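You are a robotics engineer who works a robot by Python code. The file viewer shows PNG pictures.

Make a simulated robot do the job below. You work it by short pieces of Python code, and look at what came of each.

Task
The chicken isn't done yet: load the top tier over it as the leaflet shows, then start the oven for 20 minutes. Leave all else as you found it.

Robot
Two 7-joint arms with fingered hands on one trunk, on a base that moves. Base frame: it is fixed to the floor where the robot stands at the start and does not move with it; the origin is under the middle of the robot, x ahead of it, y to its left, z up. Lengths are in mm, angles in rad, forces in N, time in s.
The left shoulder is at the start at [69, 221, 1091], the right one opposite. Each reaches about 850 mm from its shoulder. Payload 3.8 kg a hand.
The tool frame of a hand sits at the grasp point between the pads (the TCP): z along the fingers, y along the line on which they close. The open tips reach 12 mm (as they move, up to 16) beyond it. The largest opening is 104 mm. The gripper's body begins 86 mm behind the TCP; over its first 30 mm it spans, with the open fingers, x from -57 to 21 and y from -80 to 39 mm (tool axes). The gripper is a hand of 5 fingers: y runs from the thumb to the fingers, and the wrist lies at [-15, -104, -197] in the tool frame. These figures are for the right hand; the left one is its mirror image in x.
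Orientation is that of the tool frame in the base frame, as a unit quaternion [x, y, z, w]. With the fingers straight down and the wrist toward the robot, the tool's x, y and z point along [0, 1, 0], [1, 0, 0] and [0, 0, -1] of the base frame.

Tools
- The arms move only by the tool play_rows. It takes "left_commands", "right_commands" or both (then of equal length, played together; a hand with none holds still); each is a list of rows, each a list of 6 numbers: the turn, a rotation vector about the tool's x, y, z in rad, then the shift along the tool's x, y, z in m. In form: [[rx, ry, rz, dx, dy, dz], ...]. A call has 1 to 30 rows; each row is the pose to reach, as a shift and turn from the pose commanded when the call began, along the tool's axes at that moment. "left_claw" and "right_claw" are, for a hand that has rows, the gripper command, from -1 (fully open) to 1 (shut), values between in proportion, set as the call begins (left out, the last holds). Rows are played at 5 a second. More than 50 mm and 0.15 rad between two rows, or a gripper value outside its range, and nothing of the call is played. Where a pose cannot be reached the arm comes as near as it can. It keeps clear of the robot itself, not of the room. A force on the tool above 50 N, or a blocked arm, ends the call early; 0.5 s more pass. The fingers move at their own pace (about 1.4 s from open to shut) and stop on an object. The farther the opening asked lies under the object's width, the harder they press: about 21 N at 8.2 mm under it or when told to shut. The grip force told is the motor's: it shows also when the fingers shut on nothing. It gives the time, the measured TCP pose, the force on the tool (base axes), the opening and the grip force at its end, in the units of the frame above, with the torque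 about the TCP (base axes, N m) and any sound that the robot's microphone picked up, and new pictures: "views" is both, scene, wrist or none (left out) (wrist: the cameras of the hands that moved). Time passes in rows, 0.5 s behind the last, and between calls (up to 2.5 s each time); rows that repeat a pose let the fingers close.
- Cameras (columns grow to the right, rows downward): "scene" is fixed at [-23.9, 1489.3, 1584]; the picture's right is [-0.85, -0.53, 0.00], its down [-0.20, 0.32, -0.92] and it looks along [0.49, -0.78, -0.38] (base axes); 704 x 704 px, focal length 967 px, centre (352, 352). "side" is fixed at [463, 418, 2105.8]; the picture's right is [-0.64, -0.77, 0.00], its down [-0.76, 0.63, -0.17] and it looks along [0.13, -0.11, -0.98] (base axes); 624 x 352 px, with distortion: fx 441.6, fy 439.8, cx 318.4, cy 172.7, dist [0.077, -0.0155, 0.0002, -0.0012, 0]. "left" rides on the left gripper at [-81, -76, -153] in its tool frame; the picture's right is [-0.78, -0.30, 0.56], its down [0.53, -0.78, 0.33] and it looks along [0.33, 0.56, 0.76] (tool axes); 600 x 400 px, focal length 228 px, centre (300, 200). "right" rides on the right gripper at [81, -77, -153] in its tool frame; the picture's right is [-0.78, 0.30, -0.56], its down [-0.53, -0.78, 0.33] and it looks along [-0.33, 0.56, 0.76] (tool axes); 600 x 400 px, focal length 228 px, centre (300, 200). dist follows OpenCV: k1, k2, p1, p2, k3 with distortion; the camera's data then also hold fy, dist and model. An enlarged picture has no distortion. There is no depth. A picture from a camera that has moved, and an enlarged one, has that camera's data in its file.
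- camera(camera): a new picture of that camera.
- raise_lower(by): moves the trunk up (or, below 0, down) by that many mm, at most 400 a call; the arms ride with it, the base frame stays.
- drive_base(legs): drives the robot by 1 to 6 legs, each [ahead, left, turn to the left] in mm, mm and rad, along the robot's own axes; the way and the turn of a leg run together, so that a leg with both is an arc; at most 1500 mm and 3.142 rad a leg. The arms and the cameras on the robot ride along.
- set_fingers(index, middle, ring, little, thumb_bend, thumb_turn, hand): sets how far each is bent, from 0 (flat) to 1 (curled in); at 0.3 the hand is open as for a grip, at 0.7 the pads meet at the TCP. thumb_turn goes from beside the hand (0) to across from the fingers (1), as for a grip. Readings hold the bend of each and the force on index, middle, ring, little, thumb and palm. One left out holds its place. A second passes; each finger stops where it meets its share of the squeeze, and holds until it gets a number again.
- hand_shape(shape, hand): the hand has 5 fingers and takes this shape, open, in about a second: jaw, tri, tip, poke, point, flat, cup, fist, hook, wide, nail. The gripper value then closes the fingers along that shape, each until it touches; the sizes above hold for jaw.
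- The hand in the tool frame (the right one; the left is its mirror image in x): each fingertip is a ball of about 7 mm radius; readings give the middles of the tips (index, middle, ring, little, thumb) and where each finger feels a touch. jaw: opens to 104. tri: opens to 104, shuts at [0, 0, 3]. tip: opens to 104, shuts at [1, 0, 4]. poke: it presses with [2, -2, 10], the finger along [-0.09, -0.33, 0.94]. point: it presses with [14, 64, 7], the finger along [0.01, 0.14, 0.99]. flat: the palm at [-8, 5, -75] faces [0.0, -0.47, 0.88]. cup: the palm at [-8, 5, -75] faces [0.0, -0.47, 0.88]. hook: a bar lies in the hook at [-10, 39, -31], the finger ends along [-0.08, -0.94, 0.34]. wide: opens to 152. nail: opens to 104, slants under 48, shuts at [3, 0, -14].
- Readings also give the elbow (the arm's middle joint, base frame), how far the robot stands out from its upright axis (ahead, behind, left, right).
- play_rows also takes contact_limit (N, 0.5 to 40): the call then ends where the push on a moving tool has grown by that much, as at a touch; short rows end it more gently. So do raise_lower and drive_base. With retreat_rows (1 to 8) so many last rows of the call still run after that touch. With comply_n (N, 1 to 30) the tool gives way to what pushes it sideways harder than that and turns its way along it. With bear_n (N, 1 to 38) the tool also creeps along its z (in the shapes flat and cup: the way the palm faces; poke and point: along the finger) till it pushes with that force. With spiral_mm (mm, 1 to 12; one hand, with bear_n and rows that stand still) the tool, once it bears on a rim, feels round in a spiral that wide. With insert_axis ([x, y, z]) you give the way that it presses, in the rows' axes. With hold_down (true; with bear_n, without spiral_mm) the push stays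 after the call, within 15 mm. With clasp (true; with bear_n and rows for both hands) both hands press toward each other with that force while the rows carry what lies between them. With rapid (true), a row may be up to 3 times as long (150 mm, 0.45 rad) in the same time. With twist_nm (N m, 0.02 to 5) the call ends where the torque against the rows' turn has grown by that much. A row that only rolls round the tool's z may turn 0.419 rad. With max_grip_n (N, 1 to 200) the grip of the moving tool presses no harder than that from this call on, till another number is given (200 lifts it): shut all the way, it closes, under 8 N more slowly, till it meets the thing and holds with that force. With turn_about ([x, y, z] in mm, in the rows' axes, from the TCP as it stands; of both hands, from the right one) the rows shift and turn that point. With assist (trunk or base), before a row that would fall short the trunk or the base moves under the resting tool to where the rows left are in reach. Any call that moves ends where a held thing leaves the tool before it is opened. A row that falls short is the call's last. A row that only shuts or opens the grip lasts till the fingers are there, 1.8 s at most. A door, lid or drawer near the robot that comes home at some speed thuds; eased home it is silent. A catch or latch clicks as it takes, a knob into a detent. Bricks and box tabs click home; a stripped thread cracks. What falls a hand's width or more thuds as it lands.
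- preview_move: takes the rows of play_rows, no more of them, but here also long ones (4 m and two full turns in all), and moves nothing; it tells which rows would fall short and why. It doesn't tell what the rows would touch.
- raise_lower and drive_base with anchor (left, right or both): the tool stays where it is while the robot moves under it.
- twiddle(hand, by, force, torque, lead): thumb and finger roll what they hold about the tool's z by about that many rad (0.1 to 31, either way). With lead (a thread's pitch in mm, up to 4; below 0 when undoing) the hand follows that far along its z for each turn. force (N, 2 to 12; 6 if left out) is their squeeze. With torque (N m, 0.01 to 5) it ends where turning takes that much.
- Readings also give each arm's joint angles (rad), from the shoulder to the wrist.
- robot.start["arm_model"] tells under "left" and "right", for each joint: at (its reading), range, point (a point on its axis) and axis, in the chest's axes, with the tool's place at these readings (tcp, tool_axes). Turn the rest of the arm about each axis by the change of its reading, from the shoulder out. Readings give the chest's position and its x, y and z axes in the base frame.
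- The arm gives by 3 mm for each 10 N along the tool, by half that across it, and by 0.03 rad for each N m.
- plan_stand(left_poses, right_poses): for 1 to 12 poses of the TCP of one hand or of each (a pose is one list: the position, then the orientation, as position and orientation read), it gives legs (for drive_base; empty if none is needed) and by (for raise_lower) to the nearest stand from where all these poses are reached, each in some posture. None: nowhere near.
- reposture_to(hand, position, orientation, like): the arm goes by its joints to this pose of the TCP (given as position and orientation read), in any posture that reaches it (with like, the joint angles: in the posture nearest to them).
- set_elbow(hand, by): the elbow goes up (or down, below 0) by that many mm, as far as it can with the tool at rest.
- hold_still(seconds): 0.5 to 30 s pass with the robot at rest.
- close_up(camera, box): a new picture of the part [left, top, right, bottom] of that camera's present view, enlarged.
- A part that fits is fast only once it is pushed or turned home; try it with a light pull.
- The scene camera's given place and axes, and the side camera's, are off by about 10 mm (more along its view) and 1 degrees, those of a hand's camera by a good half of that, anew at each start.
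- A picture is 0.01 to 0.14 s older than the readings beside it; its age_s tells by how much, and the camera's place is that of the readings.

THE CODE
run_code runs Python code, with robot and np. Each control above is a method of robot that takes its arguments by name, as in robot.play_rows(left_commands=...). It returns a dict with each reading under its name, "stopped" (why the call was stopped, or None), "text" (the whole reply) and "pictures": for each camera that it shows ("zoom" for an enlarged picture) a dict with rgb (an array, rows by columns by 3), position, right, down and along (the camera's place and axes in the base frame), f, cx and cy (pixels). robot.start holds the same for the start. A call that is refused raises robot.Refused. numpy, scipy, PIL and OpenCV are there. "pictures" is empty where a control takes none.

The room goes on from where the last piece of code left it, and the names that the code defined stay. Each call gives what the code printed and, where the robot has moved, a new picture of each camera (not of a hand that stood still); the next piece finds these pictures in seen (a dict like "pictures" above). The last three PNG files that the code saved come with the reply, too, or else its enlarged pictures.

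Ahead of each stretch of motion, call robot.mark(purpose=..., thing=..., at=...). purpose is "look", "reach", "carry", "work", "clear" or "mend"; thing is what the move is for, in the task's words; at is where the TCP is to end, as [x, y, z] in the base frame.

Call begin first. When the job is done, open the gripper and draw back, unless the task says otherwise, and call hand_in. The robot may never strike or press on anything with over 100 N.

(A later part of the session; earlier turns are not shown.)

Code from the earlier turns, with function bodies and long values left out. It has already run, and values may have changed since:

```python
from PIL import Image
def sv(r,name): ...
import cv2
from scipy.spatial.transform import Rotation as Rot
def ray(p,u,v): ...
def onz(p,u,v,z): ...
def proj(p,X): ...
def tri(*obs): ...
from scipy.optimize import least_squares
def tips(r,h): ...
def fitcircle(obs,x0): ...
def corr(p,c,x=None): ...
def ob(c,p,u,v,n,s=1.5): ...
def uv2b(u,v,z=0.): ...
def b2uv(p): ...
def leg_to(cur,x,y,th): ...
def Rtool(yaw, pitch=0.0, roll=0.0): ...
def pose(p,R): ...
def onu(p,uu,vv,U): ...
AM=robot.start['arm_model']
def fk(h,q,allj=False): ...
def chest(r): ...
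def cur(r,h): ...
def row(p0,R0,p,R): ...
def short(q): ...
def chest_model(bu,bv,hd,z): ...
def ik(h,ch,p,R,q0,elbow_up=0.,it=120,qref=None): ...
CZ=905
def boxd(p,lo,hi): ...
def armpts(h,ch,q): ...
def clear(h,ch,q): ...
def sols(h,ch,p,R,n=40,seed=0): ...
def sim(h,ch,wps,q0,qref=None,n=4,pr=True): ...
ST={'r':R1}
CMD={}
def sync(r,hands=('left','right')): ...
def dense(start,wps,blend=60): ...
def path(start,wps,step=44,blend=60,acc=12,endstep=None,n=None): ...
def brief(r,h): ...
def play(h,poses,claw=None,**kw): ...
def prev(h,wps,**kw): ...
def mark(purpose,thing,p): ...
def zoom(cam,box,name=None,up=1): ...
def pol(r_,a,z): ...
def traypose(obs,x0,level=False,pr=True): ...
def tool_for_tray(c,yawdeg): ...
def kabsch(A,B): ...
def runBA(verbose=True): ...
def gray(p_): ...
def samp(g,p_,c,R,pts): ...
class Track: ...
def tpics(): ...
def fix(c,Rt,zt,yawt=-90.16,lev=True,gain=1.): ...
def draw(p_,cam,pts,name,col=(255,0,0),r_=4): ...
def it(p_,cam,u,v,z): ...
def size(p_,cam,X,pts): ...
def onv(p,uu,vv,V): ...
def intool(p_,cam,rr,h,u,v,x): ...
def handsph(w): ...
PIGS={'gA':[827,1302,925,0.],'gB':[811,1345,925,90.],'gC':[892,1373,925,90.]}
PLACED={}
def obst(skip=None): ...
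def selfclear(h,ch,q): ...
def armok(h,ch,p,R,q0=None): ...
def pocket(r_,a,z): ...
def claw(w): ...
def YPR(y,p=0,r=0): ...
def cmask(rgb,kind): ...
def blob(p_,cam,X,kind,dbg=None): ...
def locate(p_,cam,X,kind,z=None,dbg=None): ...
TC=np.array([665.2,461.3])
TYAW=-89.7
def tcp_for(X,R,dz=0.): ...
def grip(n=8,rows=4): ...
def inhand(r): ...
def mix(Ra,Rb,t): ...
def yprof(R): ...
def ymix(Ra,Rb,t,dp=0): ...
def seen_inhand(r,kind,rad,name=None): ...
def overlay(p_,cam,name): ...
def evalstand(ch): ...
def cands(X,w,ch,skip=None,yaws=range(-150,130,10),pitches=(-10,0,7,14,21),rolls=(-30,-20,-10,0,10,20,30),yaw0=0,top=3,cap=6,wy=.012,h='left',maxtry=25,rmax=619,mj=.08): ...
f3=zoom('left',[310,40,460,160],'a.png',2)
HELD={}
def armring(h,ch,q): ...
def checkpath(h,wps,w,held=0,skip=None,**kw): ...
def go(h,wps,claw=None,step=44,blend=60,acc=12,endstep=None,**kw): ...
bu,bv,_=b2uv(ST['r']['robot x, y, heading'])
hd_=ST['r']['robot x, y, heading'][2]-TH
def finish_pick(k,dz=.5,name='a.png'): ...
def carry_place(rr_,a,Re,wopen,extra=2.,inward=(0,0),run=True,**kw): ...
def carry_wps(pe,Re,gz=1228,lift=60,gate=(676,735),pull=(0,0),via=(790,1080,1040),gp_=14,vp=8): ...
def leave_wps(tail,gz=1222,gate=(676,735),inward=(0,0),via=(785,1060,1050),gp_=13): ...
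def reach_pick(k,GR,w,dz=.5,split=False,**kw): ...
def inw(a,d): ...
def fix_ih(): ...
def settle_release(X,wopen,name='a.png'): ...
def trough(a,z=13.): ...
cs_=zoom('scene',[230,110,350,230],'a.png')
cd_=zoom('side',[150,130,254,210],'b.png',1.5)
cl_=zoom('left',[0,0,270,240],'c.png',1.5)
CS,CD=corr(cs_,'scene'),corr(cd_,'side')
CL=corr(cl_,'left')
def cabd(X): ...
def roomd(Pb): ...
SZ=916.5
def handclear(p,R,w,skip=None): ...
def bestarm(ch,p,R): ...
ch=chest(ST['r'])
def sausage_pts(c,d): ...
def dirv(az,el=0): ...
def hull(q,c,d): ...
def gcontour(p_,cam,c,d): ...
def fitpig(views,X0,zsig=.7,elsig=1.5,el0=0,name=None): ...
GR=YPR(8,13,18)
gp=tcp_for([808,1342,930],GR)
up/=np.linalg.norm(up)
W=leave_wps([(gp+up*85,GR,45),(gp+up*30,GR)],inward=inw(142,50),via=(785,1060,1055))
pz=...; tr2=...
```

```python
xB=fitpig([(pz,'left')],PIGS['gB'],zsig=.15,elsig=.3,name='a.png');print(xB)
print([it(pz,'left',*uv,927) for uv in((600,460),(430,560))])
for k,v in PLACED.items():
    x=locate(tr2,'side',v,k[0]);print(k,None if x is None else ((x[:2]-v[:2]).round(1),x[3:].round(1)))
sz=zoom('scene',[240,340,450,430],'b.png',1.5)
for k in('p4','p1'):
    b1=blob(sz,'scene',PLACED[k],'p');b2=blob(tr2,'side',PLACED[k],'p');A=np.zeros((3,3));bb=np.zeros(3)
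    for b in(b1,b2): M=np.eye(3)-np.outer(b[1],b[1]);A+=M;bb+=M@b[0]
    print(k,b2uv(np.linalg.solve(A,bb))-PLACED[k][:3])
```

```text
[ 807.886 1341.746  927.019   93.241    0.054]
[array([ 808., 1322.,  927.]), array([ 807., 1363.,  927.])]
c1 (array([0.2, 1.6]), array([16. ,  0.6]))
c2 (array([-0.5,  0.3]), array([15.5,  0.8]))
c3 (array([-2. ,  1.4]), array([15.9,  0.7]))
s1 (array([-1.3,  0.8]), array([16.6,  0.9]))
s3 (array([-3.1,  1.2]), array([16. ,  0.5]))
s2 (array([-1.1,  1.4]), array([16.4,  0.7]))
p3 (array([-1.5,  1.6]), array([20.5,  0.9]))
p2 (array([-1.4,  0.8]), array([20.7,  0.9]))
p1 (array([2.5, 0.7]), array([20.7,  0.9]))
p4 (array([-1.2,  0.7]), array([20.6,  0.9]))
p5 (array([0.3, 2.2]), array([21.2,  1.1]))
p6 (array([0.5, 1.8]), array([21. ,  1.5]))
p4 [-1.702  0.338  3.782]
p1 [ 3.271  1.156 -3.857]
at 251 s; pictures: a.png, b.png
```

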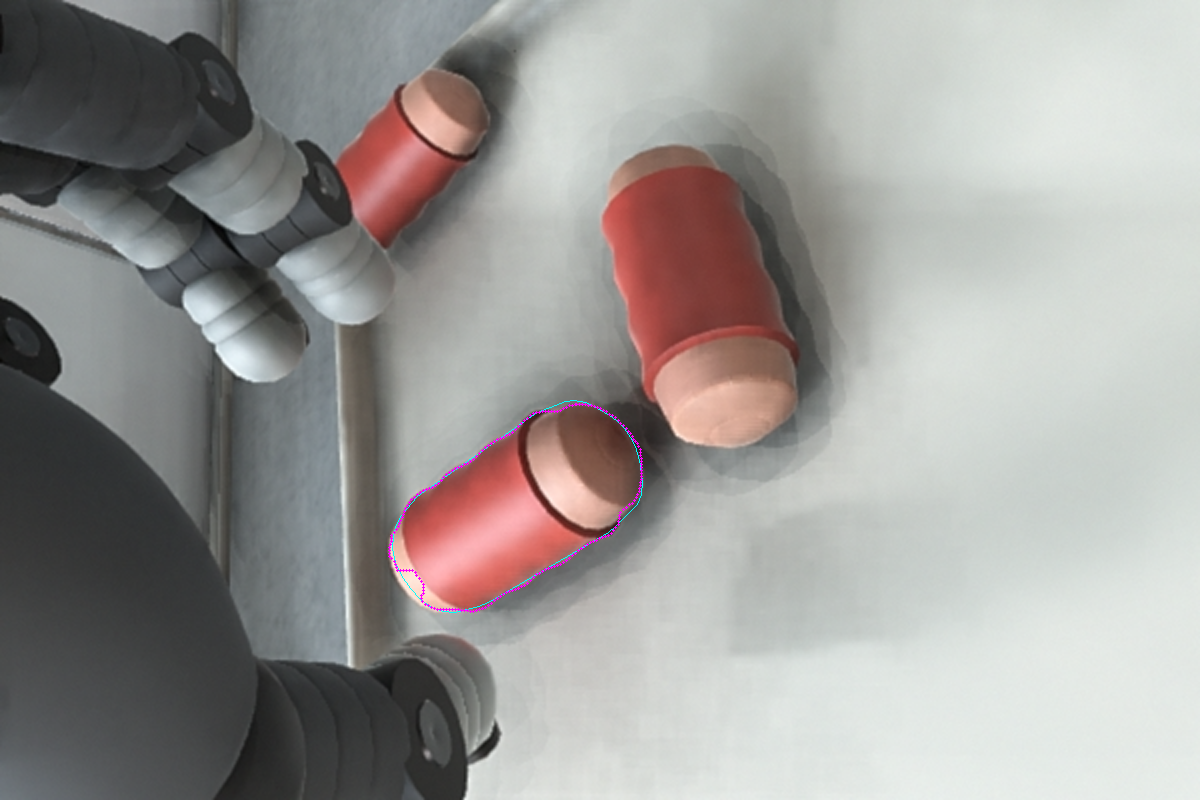

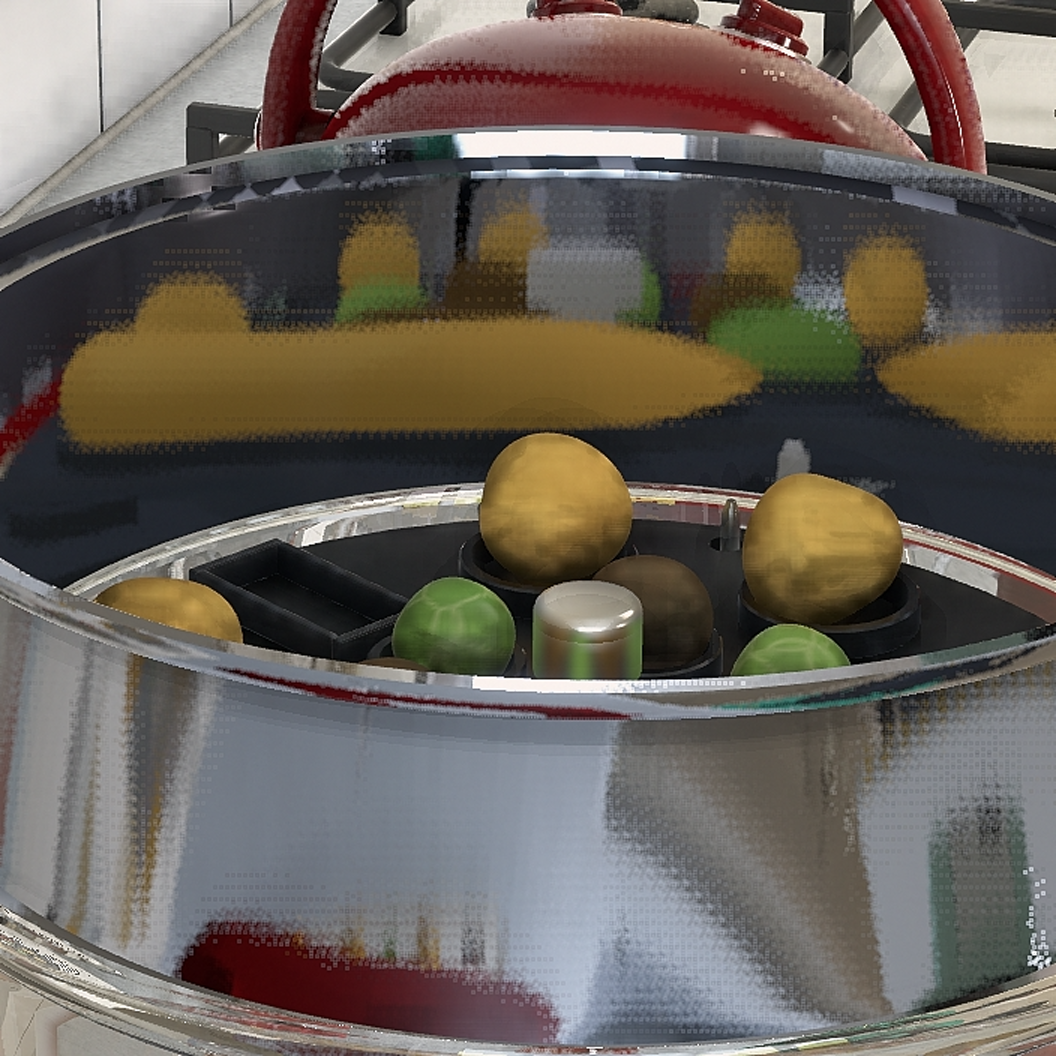

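```python
PIGS['gB']=[807.9,1342.2,927,93.2];PIGS['gA']=[825.8,1299,927,2.4]
gp=tcp_for([807.9,1342.2,931],GR)+uv2b(2.5,-1,.8)
r=go('left',[(gp,GR)],claw=claw(32),step=10,acc=4)
print(b2uv(tips(r,'left')[[0,1,4]]).round(1))
pz=zoom('left',[240,190,390,290],'b.png',1.5)
```

```text
left t 252.4 uvz [ 805.9 1339.8  936.8] F [-0.2, -0.4, -0.3] T [0.02, -0.01, 0.03] w 32.7 g 0.0 ff [0.0, 0.0, 0.0, 0.0, 0.0, 0.0] 
   q [1.614, 1.468, -1.721, 0.536, 2.133, -0.564, -0.845] elbow [ 437. 1043. 1138.] chest [ 216.  575. 1154.] stopped None
   > left joints allow a turn about the tool's z of: [0.0, 0.0]
   > stops so far: 2
[[ 830.2 1335.3  935.2]
 [ 826.5 1352.4  940.8]
 [ 783.2 1338.2  928.9]]
at 252 s; pictures: scene, left, side, b.png
```

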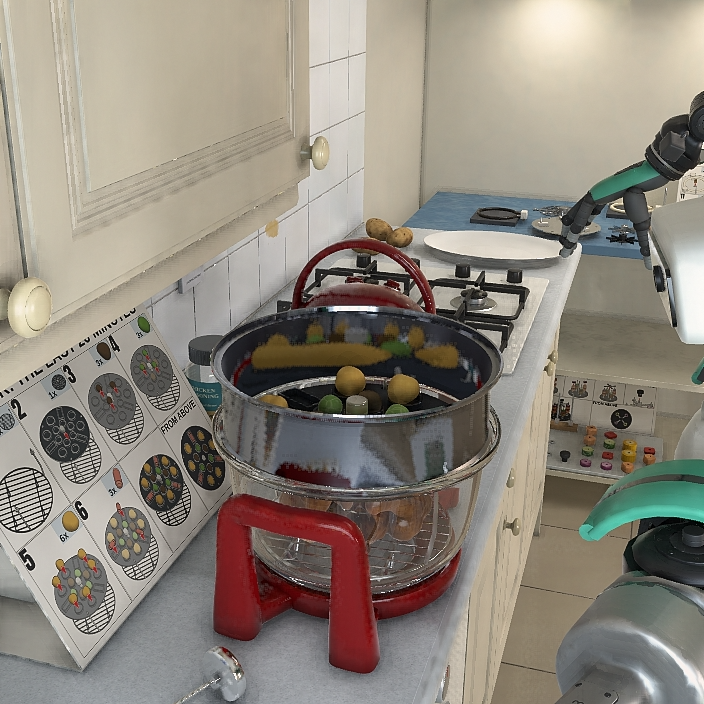

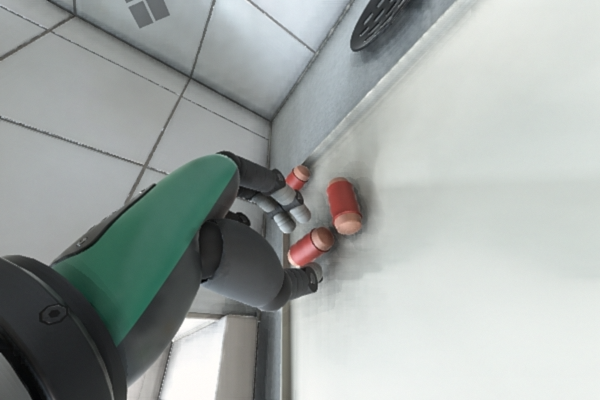

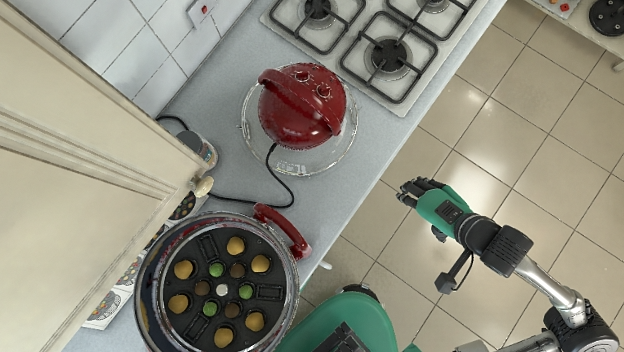

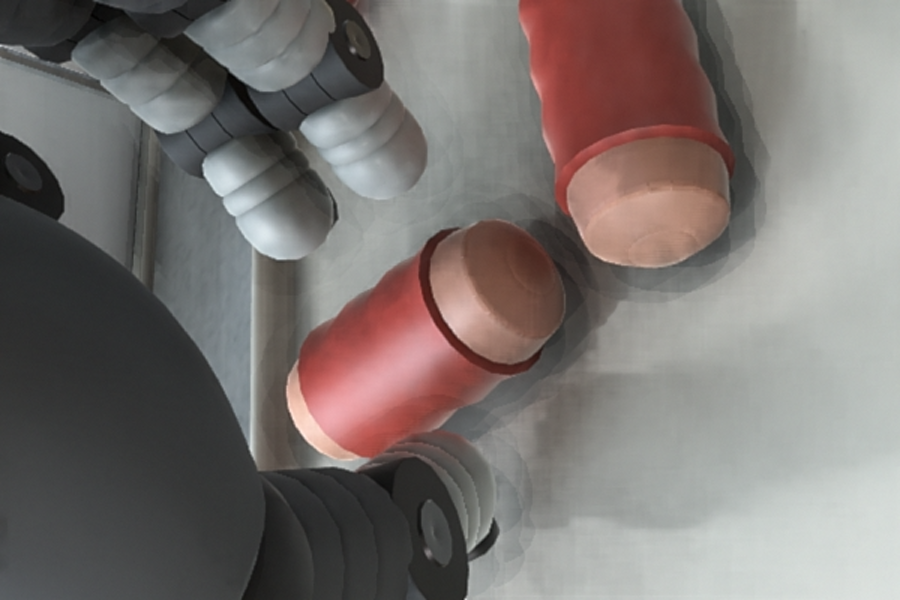

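```python
tg=(CMD['left'][0]+uv2b(1,0.5,-4.3),GR)
r=play('left',[tg]*5,claw=1.0,max_grip_n=8);print(r['left_fingertips'],b2uv(tips(r,'left')[[0,1,4]]).round(1))
pz=zoom('left',[240,190,390,290],None,1.5)
x=fitpig([(pz,'left')],PIGS['gB'],zsig=.3,elsig=1,name='a.png');print(x)
def hold_pig(k,x,r):
    p,R=cur(r,'left');d=R.T@dirv(x[3],x[4]);d*=np.sign(d[0])
    HELD.update(k=k,ih=R.T@(uv2b(*x[:3])-p),d=d,rad=10.3,h=13);print('in hand',HELD['ih'].round(1),d.round(3))
hold_pig('gB',x,r)
```

```text
left t 253.9 uvz [ 806.7 1340.1  931.6] F [-0.7, -0.4, 0.5] T [0.01, 0.04, 0.02] w 16.2 g 8.0 ff [3.0, 3.6, 0.1, 0.0, 6.6, 0.0] 
   q [1.585, 1.449, -1.717, 0.504, 2.182, -0.559, -0.876] elbow [ 444. 1042. 1138.] chest [ 216.  575. 1154.] stopped None
   > left joints allow a turn about the tool's z of: [0.0, 0.0]
   > stops so far: 2
[[-9.5, 16.5, 4.9], [8.5, 14.2, 3.5], [24.8, -7.5, -59.8], [35.3, -7.9, -65.9], [0.0, -14.8, 2.6]] [[ 825.3 1335.1  927.7]
 [ 819.3 1351.1  934. ]
 [ 792.8 1339.   926. ]]
[ 807.406 1334.85   928.702  111.67     8.597]
in hand [-5.9 -0.6  1. ] [ 0.973 -0.199  0.115]
at 254 s; pictures: scene, left, side, a.png
```

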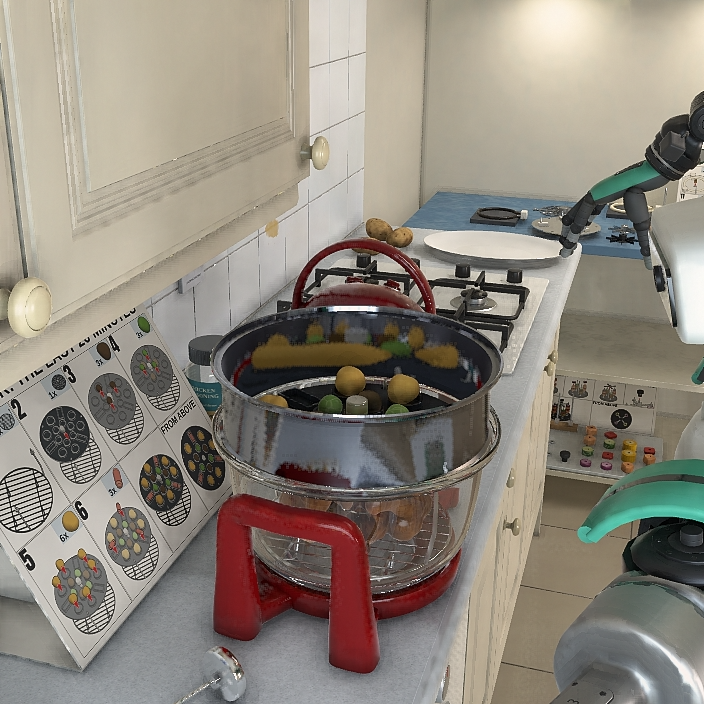

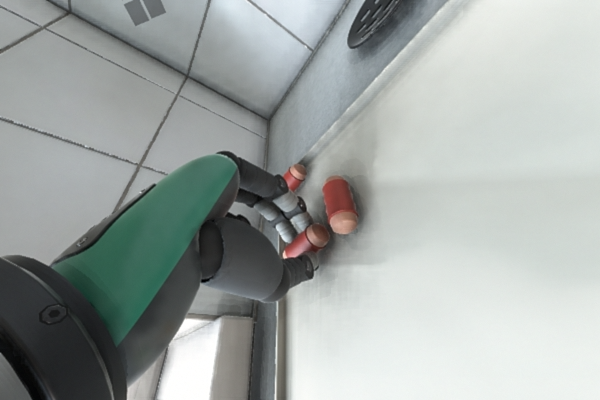

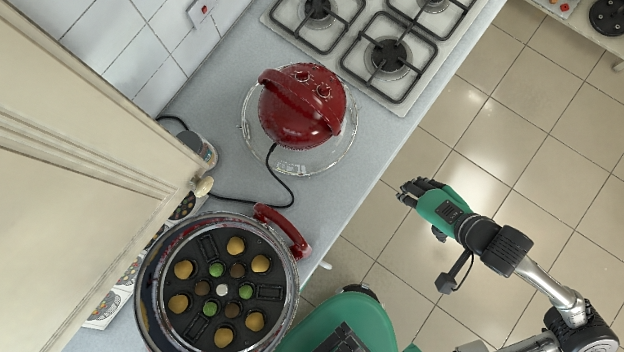

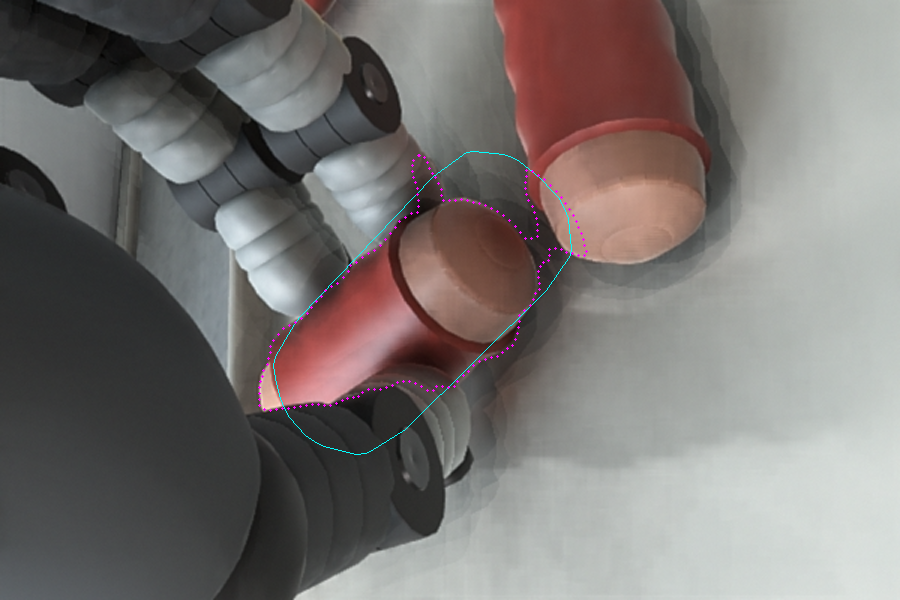

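```python
def fitman(views,X0,zsig=.5,elsig=2.,el0=0,name=None,extra=None):
    # views: (pic,cam,outline pts,[(s,u,v) axis pts])
    x0=np.array(list(X0[:4])+[el0],float);V=[(p_,corr(p_,cam),cs,ax) for p_,cam,cs,ax in views]
    def res(x):
        out=[];c=uv2b(*x[:3]);d=dirv(x[3],x[4])
        for p_,q,cs,ax in V:
            H_=hull(q,c,d);mm=np.linalg.norm(c-q['position'])/q['f']
            out+=[-cv2.pointPolygonTest(H_,(float(u),float(v)),True)*mm/.5 for u,v in cs]
            for s,u,v in ax: out+=list((proj(q,c+d*s)-[u,v])*mm/.5)
        if extra: out+=list(extra(c,d))
        return out+[(x[2]-x0[2])/zsig,(x[4]-el0)/elsig]
    s=least_squares(res,x0,x_scale=[1,1,1,3,3],jac=lambda x:np.array([(np.array(res(x+d))-np.array(res(x-d)))/(2*d.sum()) for d in np.diag([.2,.2,.2,.6,.6])]).T,max_nfev=40)
    x=s.x
    if name:
        p_,q,cs,ax=V[0];im=p_['rgb'].copy();cv2.polylines(im,[hull(q,uv2b(*x[:3]),dirv(x[3],x[4])).astype(np.int32)],True,(0,255,255),1);Image.fromarray(im).save(name)
    print('fit',x.round(1),'rms',np.sqrt(np.mean(s.fun**2)).round(2));return x
x=fitman([(pz,'left',[(468,200),(510,215),(533,250),(538,285),(430,208),(402,222),(515,335),(490,360),(345,272),(300,318),(272,345),(260,385),(263,408)],[(-22.3,507,250)])],PIGS['gB'],name='a.png')
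hold_pig('gB',x,r);del PIGS['gB']
def align(Rnom,d_hand,az,keep_el=0.):
    # smallest turn of Rnom that lays the held axis along azimuth az (either sense), level
    d=Rnom@d_hand;t=dirv(az);t=t*np.sign(t@d);t=t*np.cos(keep_el)+np.array([0,0,np.sin(keep_el)])
    ax=np.cross(d,t);return Rot.from_rotvec(ax/np.linalg.norm(ax)*np.arcsin(min(1,np.linalg.norm(ax)))).as_matrix()@Rnom
Re=align(YPR(0,10,16),HELD['d'],TYAW+180);print(yprof(Re))
for z in(18,20):
    X=trough(180,z);pe=uv2b(*X)-Re@HELD['ih'];print(z,handclear(pe,Re,26),bestarm(chest(r),pe,Re))
```

```text
fit [ 806.9 1342.4  927.1   97.4    2.1] rms 0.7
in hand [ 0.7 -0.4  4.9] [0.96  0.015 0.281]
[ 1.145 10.001 16.17 ]
18 {'items': np.float64(2.595854765145095), 'wall': np.float64(15.395886095754676), 'floor': np.float64(0.7462692169794991), 'cab': np.float64(141.94474618983892)} (0.33, array([ 2.54,  0.48, -1.93,  2.08,  1.46, -1.68,  1.63]), 81, 157, 52)
20 {'items': np.float64(3.151801661678423), 'wall': np.float64(15.395886095754676), 'floor': np.float64(2.746269216979499), 'cab': np.float64(140.73715736405038)} (0.33, array([ 2.54,  0.48, -1.93,  2.07,  1.46, -1.68,  1.63]), 81, 155, 54)
at 254 s; pictures: a.png
```

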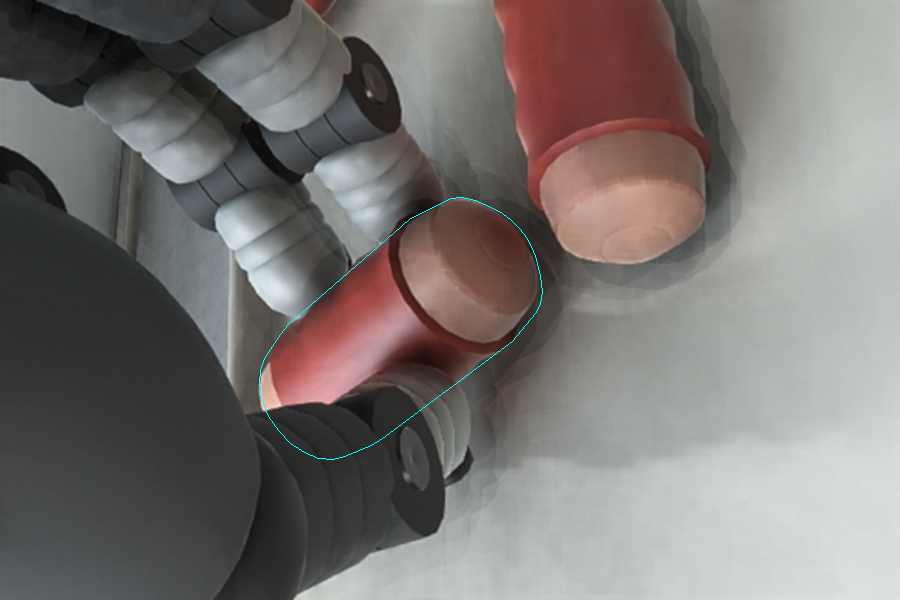

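```python
import inspect
print(yprof(Re))
X=trough(180,20);pe=uv2b(*X)-Re@HELD['ih'];print(b2uv(pe),{k:round(float(v),1) for k,v in handclear(pe,Re,26).items()})
W=carry_wps(pe,Re,via=(785,1080,1045),pull=(-25,-40));inward=inw(180,45)
W[-3]=(W[-3][0]+uv2b(*inward),)+W[-3][1:];W[-2]=(W[-2][0]+uv2b(*inward)*.15,)+W[-2][1:]
for w in W: print(b2uv(w[0]).round(),np.round(yprof(w[1])))
print(checkpath('left',W,2*HELD['rad'],HELD['rad'],endstep=5))
zoom('side',[135,215,310,352],'a.png',2)
q=robot.camera(camera='scene')['pictures']['scene'];Image.fromarray(q['rgb']).save('b.png')
zoom('left',[220,150,430,290],'c.png',1.5)
```

```text
[ 1.145 10.001 16.17 ]
[ 664.366  558.914 1109.557] {'items': 3.2, 'wall': 15.4, 'floor': 2.7, 'cab': 140.7}
[ 786. 1301.  991.] [ 8. 13. 18.]
[ 785. 1080. 1045.] [ 6. 20. 18.]
[ 676.  735. 1228.] [-5. 18. 17.]
[ 665.  514. 1218.] [ 1. 15. 16.]
[ 664.  552. 1155.] [ 1. 10. 16.]
[ 664.  559. 1110.] [ 1. 10. 16.]
{'counter': (19, 0), 'cab': (87, 13), 'knobs': (99, 14), 'ring': (17, 28), 'items': (5, 28), 'handleL': (56, 28), 'sill': (67, 0), 'self': (60, 19), 'armcab': (71, 15), 'armring': (51, 28), 'ik': (-3, 18)}
29 rows: every row is in reach
False
at 254 s; pictures: scene, side, a.png, b.png, c.png
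```

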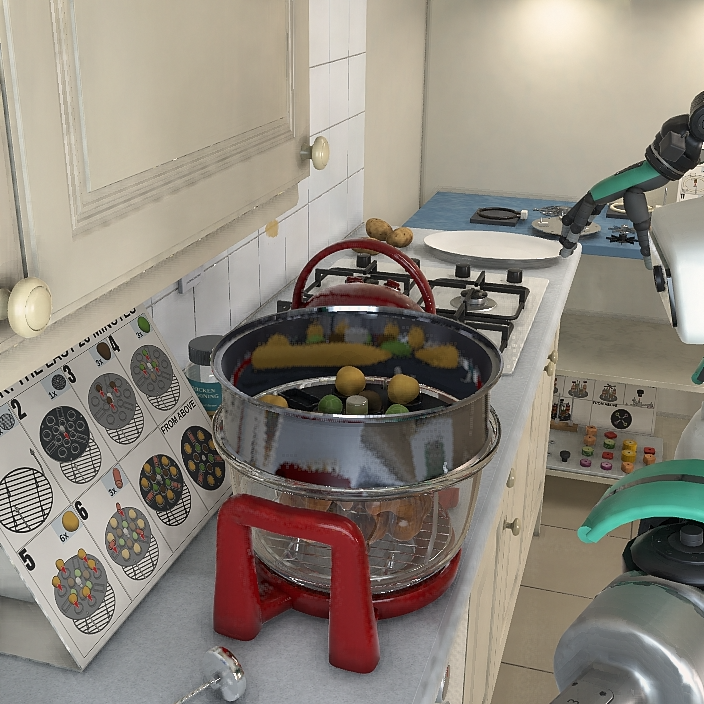

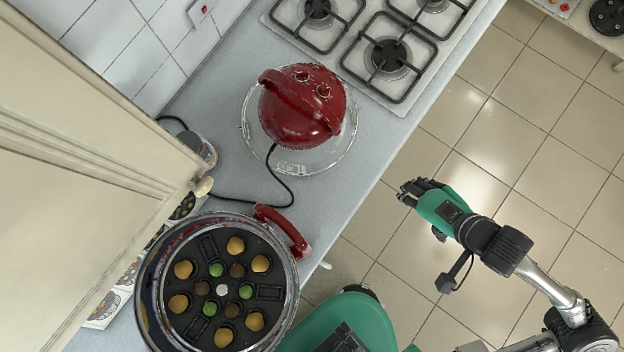

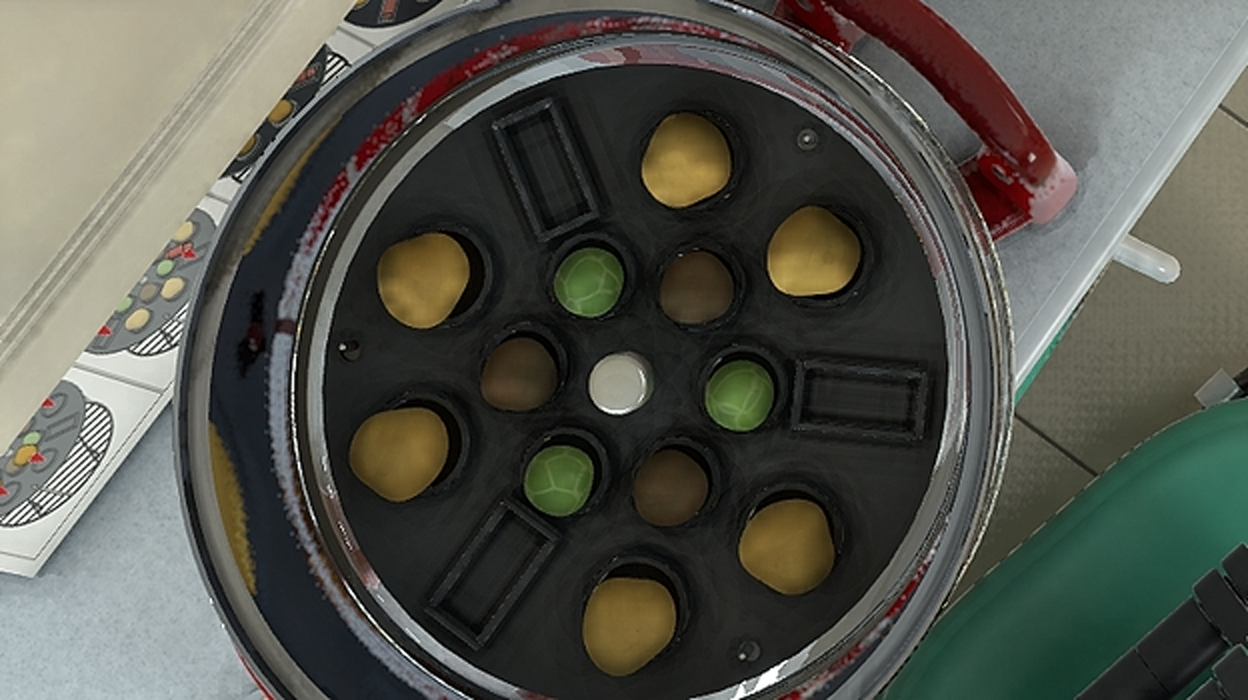

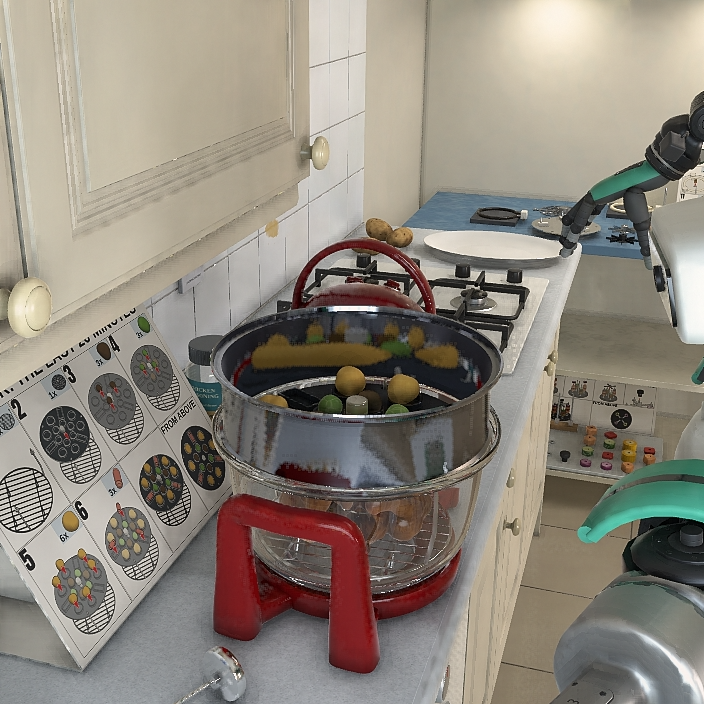

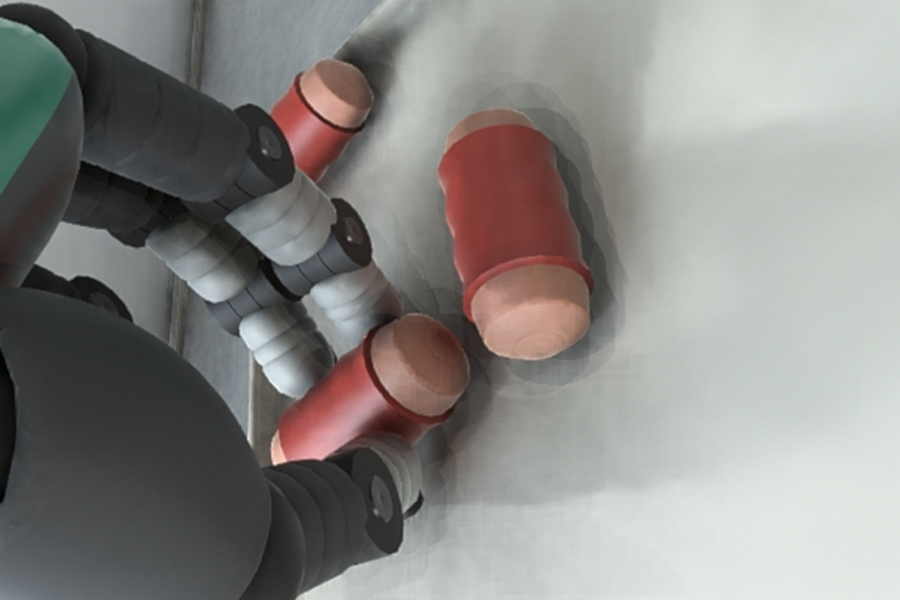

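```python
p,R=CMD['left']
W=[(p+[0,0,35],R,15)]+carry_wps(pe,Re,via=(785,1080,1045),pull=(-20,-45),lift=75);inward=inw(180,40)
W[-3]=(W[-3][0]+uv2b(*inward),)+W[-3][1:];W[-2]=(W[-2][0]+uv2b(*inward)*.15,)+W[-2][1:]
W[-1]=(pe+[0,0,10],Re)
checkpath('left',W,2*HELD['rad'],HELD['rad'],endstep=5)
mark('carry','pig in blanket',pe)
r=go('left',W,endstep=5)
def overlay_tr(p_,cam,name,a_list=(60,180,300),z=11):
    im=p_['rgb'].copy();q=corr(p_,cam)
    for a in a_list:
        c_=trough(a,z);er=pol(1,TYAW+a,0);et=pol(1,TYAW+a+90,0)
        pts=np.array([uv2b(*(c_+er*i*26+et*j*12)) for i,j in((1,1),(1,-1),(-1,-1),(-1,1))])
        if ((pts-q['position'])@q['along']).min()>30: cv2.polylines(im,[proj(q,pts).astype(np.int32)],True,(60,255,60),1)
    Image.fromarray(im).save(name)
p,R=cur(r,'left');print('sausage',b2uv(p+R@HELD['ih']).round(1),'target',X.round(1))
zl=zoom('left',[220,150,430,290],None,1.5);overlay_tr(zl,'left','a.png')
```

```text
{'counter': (21, 0), 'cab': (87, 13), 'knobs': (99, 14), 'ring': (17, 28), 'items': (8, 28), 'handleL': (62, 28), 'sill': (62, 0), 'self': (58, 19), 'armcab': (70, 16), 'armring': (60, 28), 'ik': (-4, 18)}
29 rows: every row is in reach
left t 260.0 uvz [ 661.3  557.9 1122.1] F [-1.0, -0.7, 0.4] T [-0.03, -0.01, -0.01] w 15.6 g 8.6 ff [2.7, 2.6, 0.0, 0.1, 5.9, 0.0] 
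   q [2.491, 0.504, -1.848, 2.061, 1.449, -1.747, 1.6] elbow [ 528.  844. 1334.] chest [ 216.  575. 1155.] stopped None
   > left joints allow a turn about the tool's z of: [3.491, -1.92]
   > stops so far: 2
sausage [ 661.6  560.  1117.5] target [ 664.7  561.  1105. ]
at 260 s; pictures: scene, left, side, a.png
```

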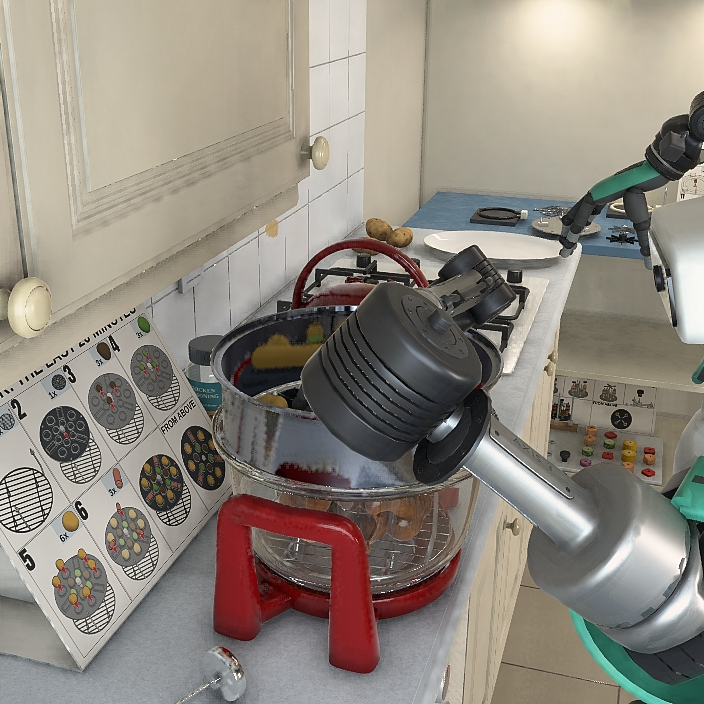

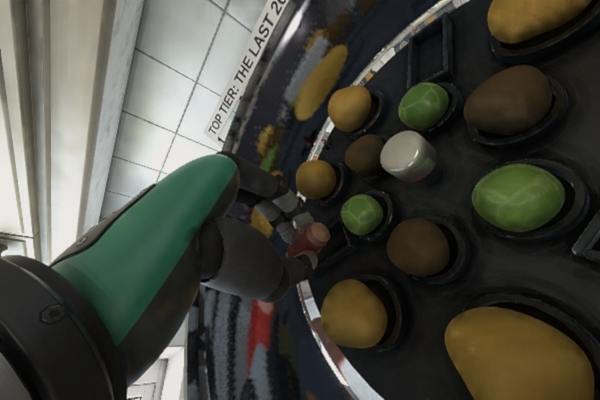

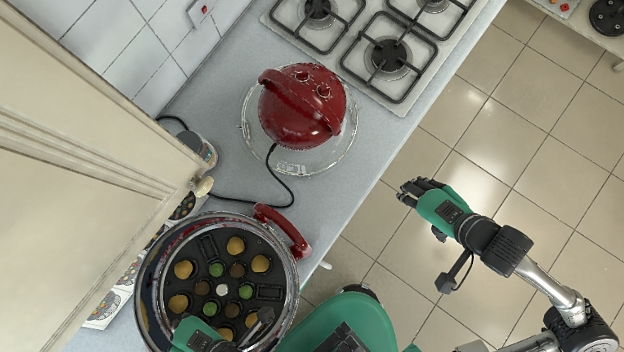

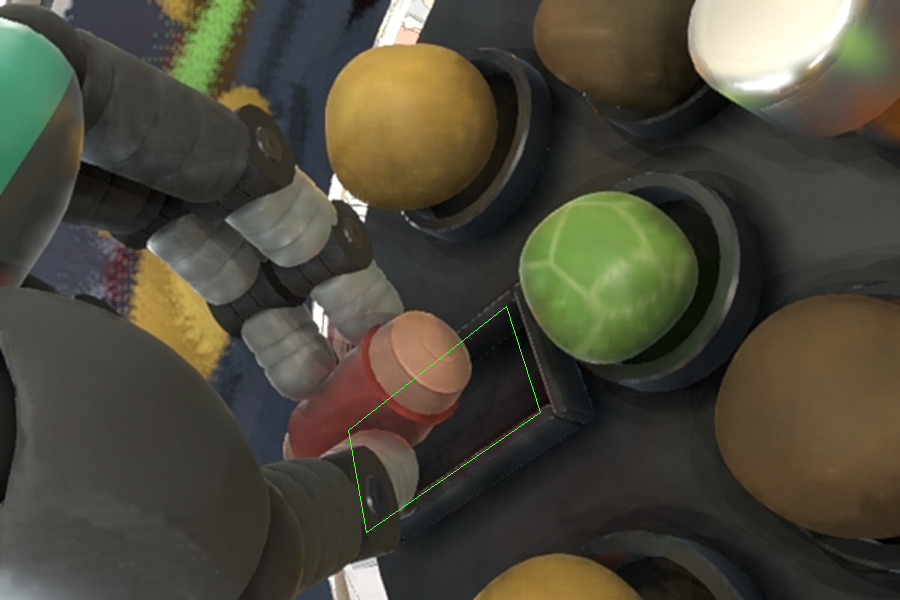

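```python
e=uv2b(*X)-(p+R@HELD['ih']);p0,R0=CMD['left']
r=play('left',[(p0+e*[.9,.9,.45],R0),(p0+e*[.9,.9,.85],R0),(p0+e*[.9,.9,1],R0)],contact_limit=5)
p,R=cur(r,'left');print('sausage',b2uv(p+R@HELD['ih']).round(1),'target',X.round(1))
overlay_tr(zoom('left',[220,150,430,290],None,1.5),'left','a.png')
if not r['stopped'] and np.linalg.norm((uv2b(*X)-(p+R@HELD['ih']))[:2])<3:
    mark('clear','pig in blanket',CMD['left'][0])
    r=play('left',[CMD['left']],claw=claw(27))
    overlay_tr(zoom('left',[220,150,430,290],None,1.5),'left','b.png')
```

```text
left t 261.0 uvz [ 665.3  558.5 1108.7] F [1.0, -1.4, 2.4] T [0.05, 0.03, -0.03] w 14.8 g 8.7 ff [2.3, 5.9, 0.0, 0.0, 6.2, 0.0] 
   q [2.47, 0.508, -1.866, 2.075, 1.419, -1.735, 1.618] elbow [ 534.  845. 1330.] chest [ 216.  574. 1154.] stopped None
   > left joints allow a turn about the tool's z of: [3.665, -1.92]
   > stops so far: 2
sausage [ 665.5  560.6 1104.1] target [ 664.7  561.  1105. ]
left t 262.5 uvz [ 665.7  561.  1106.6] F [0.1, 0.2, -0.6] T [0.0, 0.03, -0.03] w 28.4 g 0.1 ff [0.0, 0.0, 0.1, 0.0, 0.0, 0.0] 
   q [2.468, 0.51, -1.866, 2.079, 1.419, -1.735, 1.62] elbow [ 535.  844. 1327.] chest [ 217.  574. 1155.] stopped None
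   > left joints allow a turn about the tool's z of: [3.665, -1.92]
   > stops so far: 2
at 263 s; pictures: scene, left, side, a.png, b.png
```

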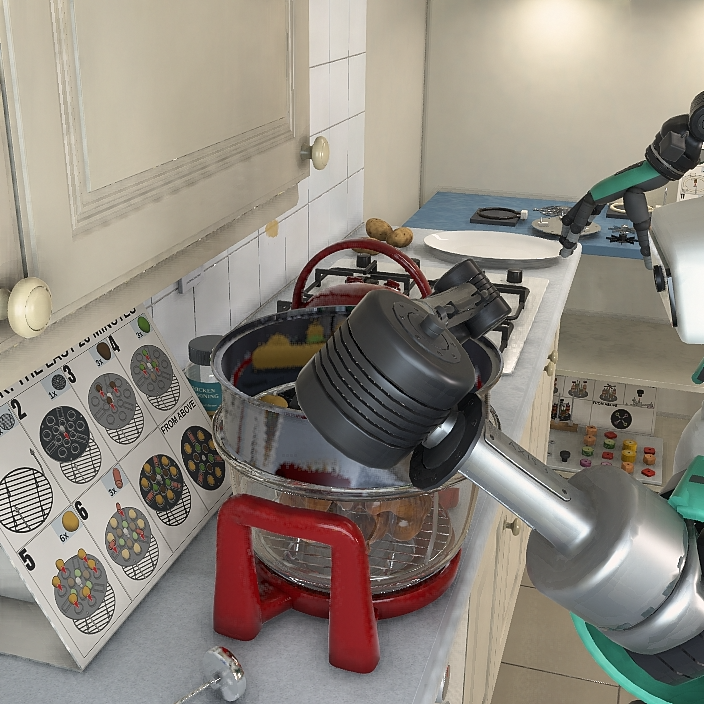

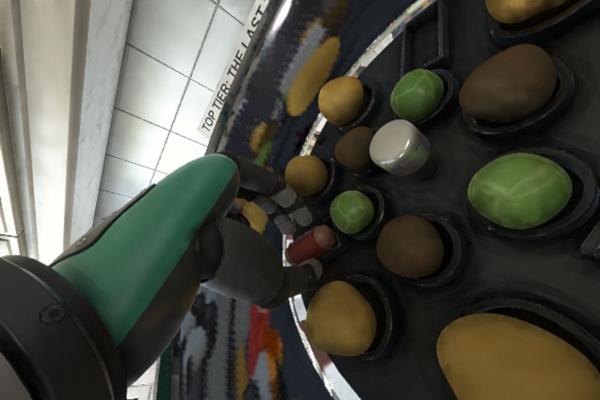

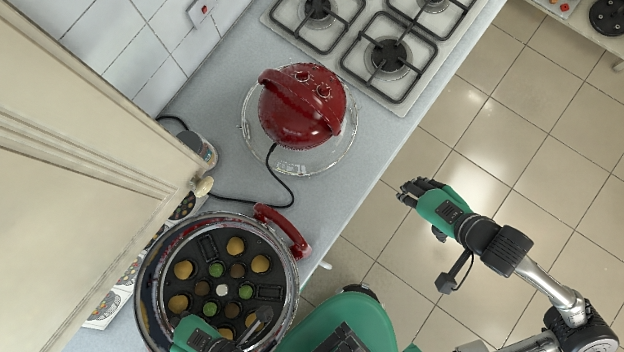

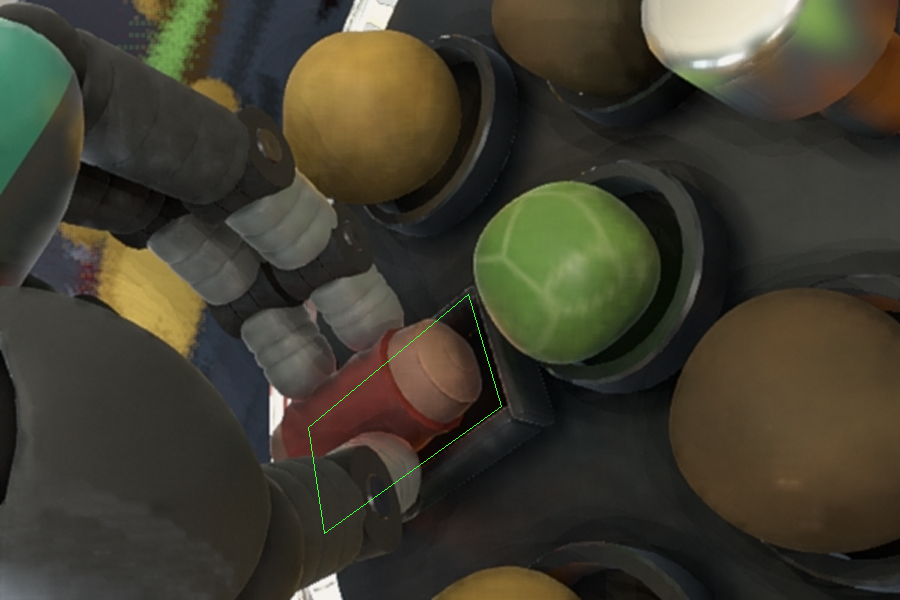

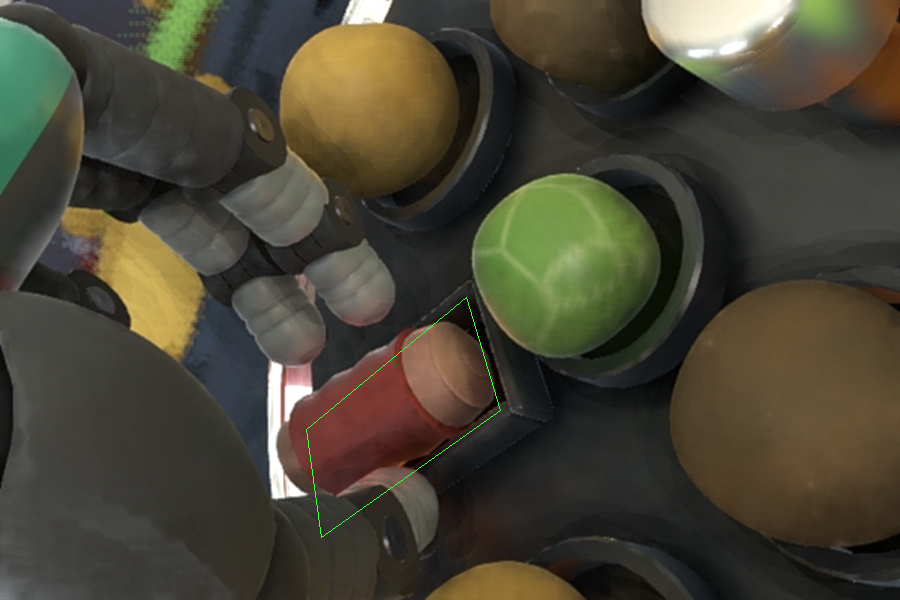

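```python
zb=zoom('left',[260,200,360,280],'a.png',1.5)
zb2=zoom('left',[220,150,430,290],None,1.5)
cs=[(405,340),(430,323),(460,328),(485,355),(494,385),(485,410),(330,385),(360,360),(300,405),(278,440),(283,470),(305,492),(350,482),(400,462),(440,440)]
for ex in (None,lambda c,d:[(b2uv(c)[0]-664.7)/.7,(b2uv(d*20)[0])/.7]):
    x=fitman([(zb2,'left',cs,[])],[664.7,563,1102,90],zsig=20,elsig=50,name='b.png',extra=ex)
    print(b2uv(uv2b(*x[:3])+dirv(x[3],x[4])*22.3).round(1),b2uv(uv2b(*x[:3])-dirv(x[3],x[4])*22.3).round(1))
zoom('side',[170,290,260,352],'c.png',2)
```

```text
fit [ 669.8  565.1 1093.8   95.5   19. ] rms 0.99
[ 667.8  586.1 1101. ] [ 671.9  544.1 1086.5]
fit [ 665.8  560.2 1098.9   89.1    9.4] rms 1.2
[ 666.1  582.2 1102.5] [ 665.4  538.2 1095.3]
at 263 s; pictures: a.png, b.png, c.png
```

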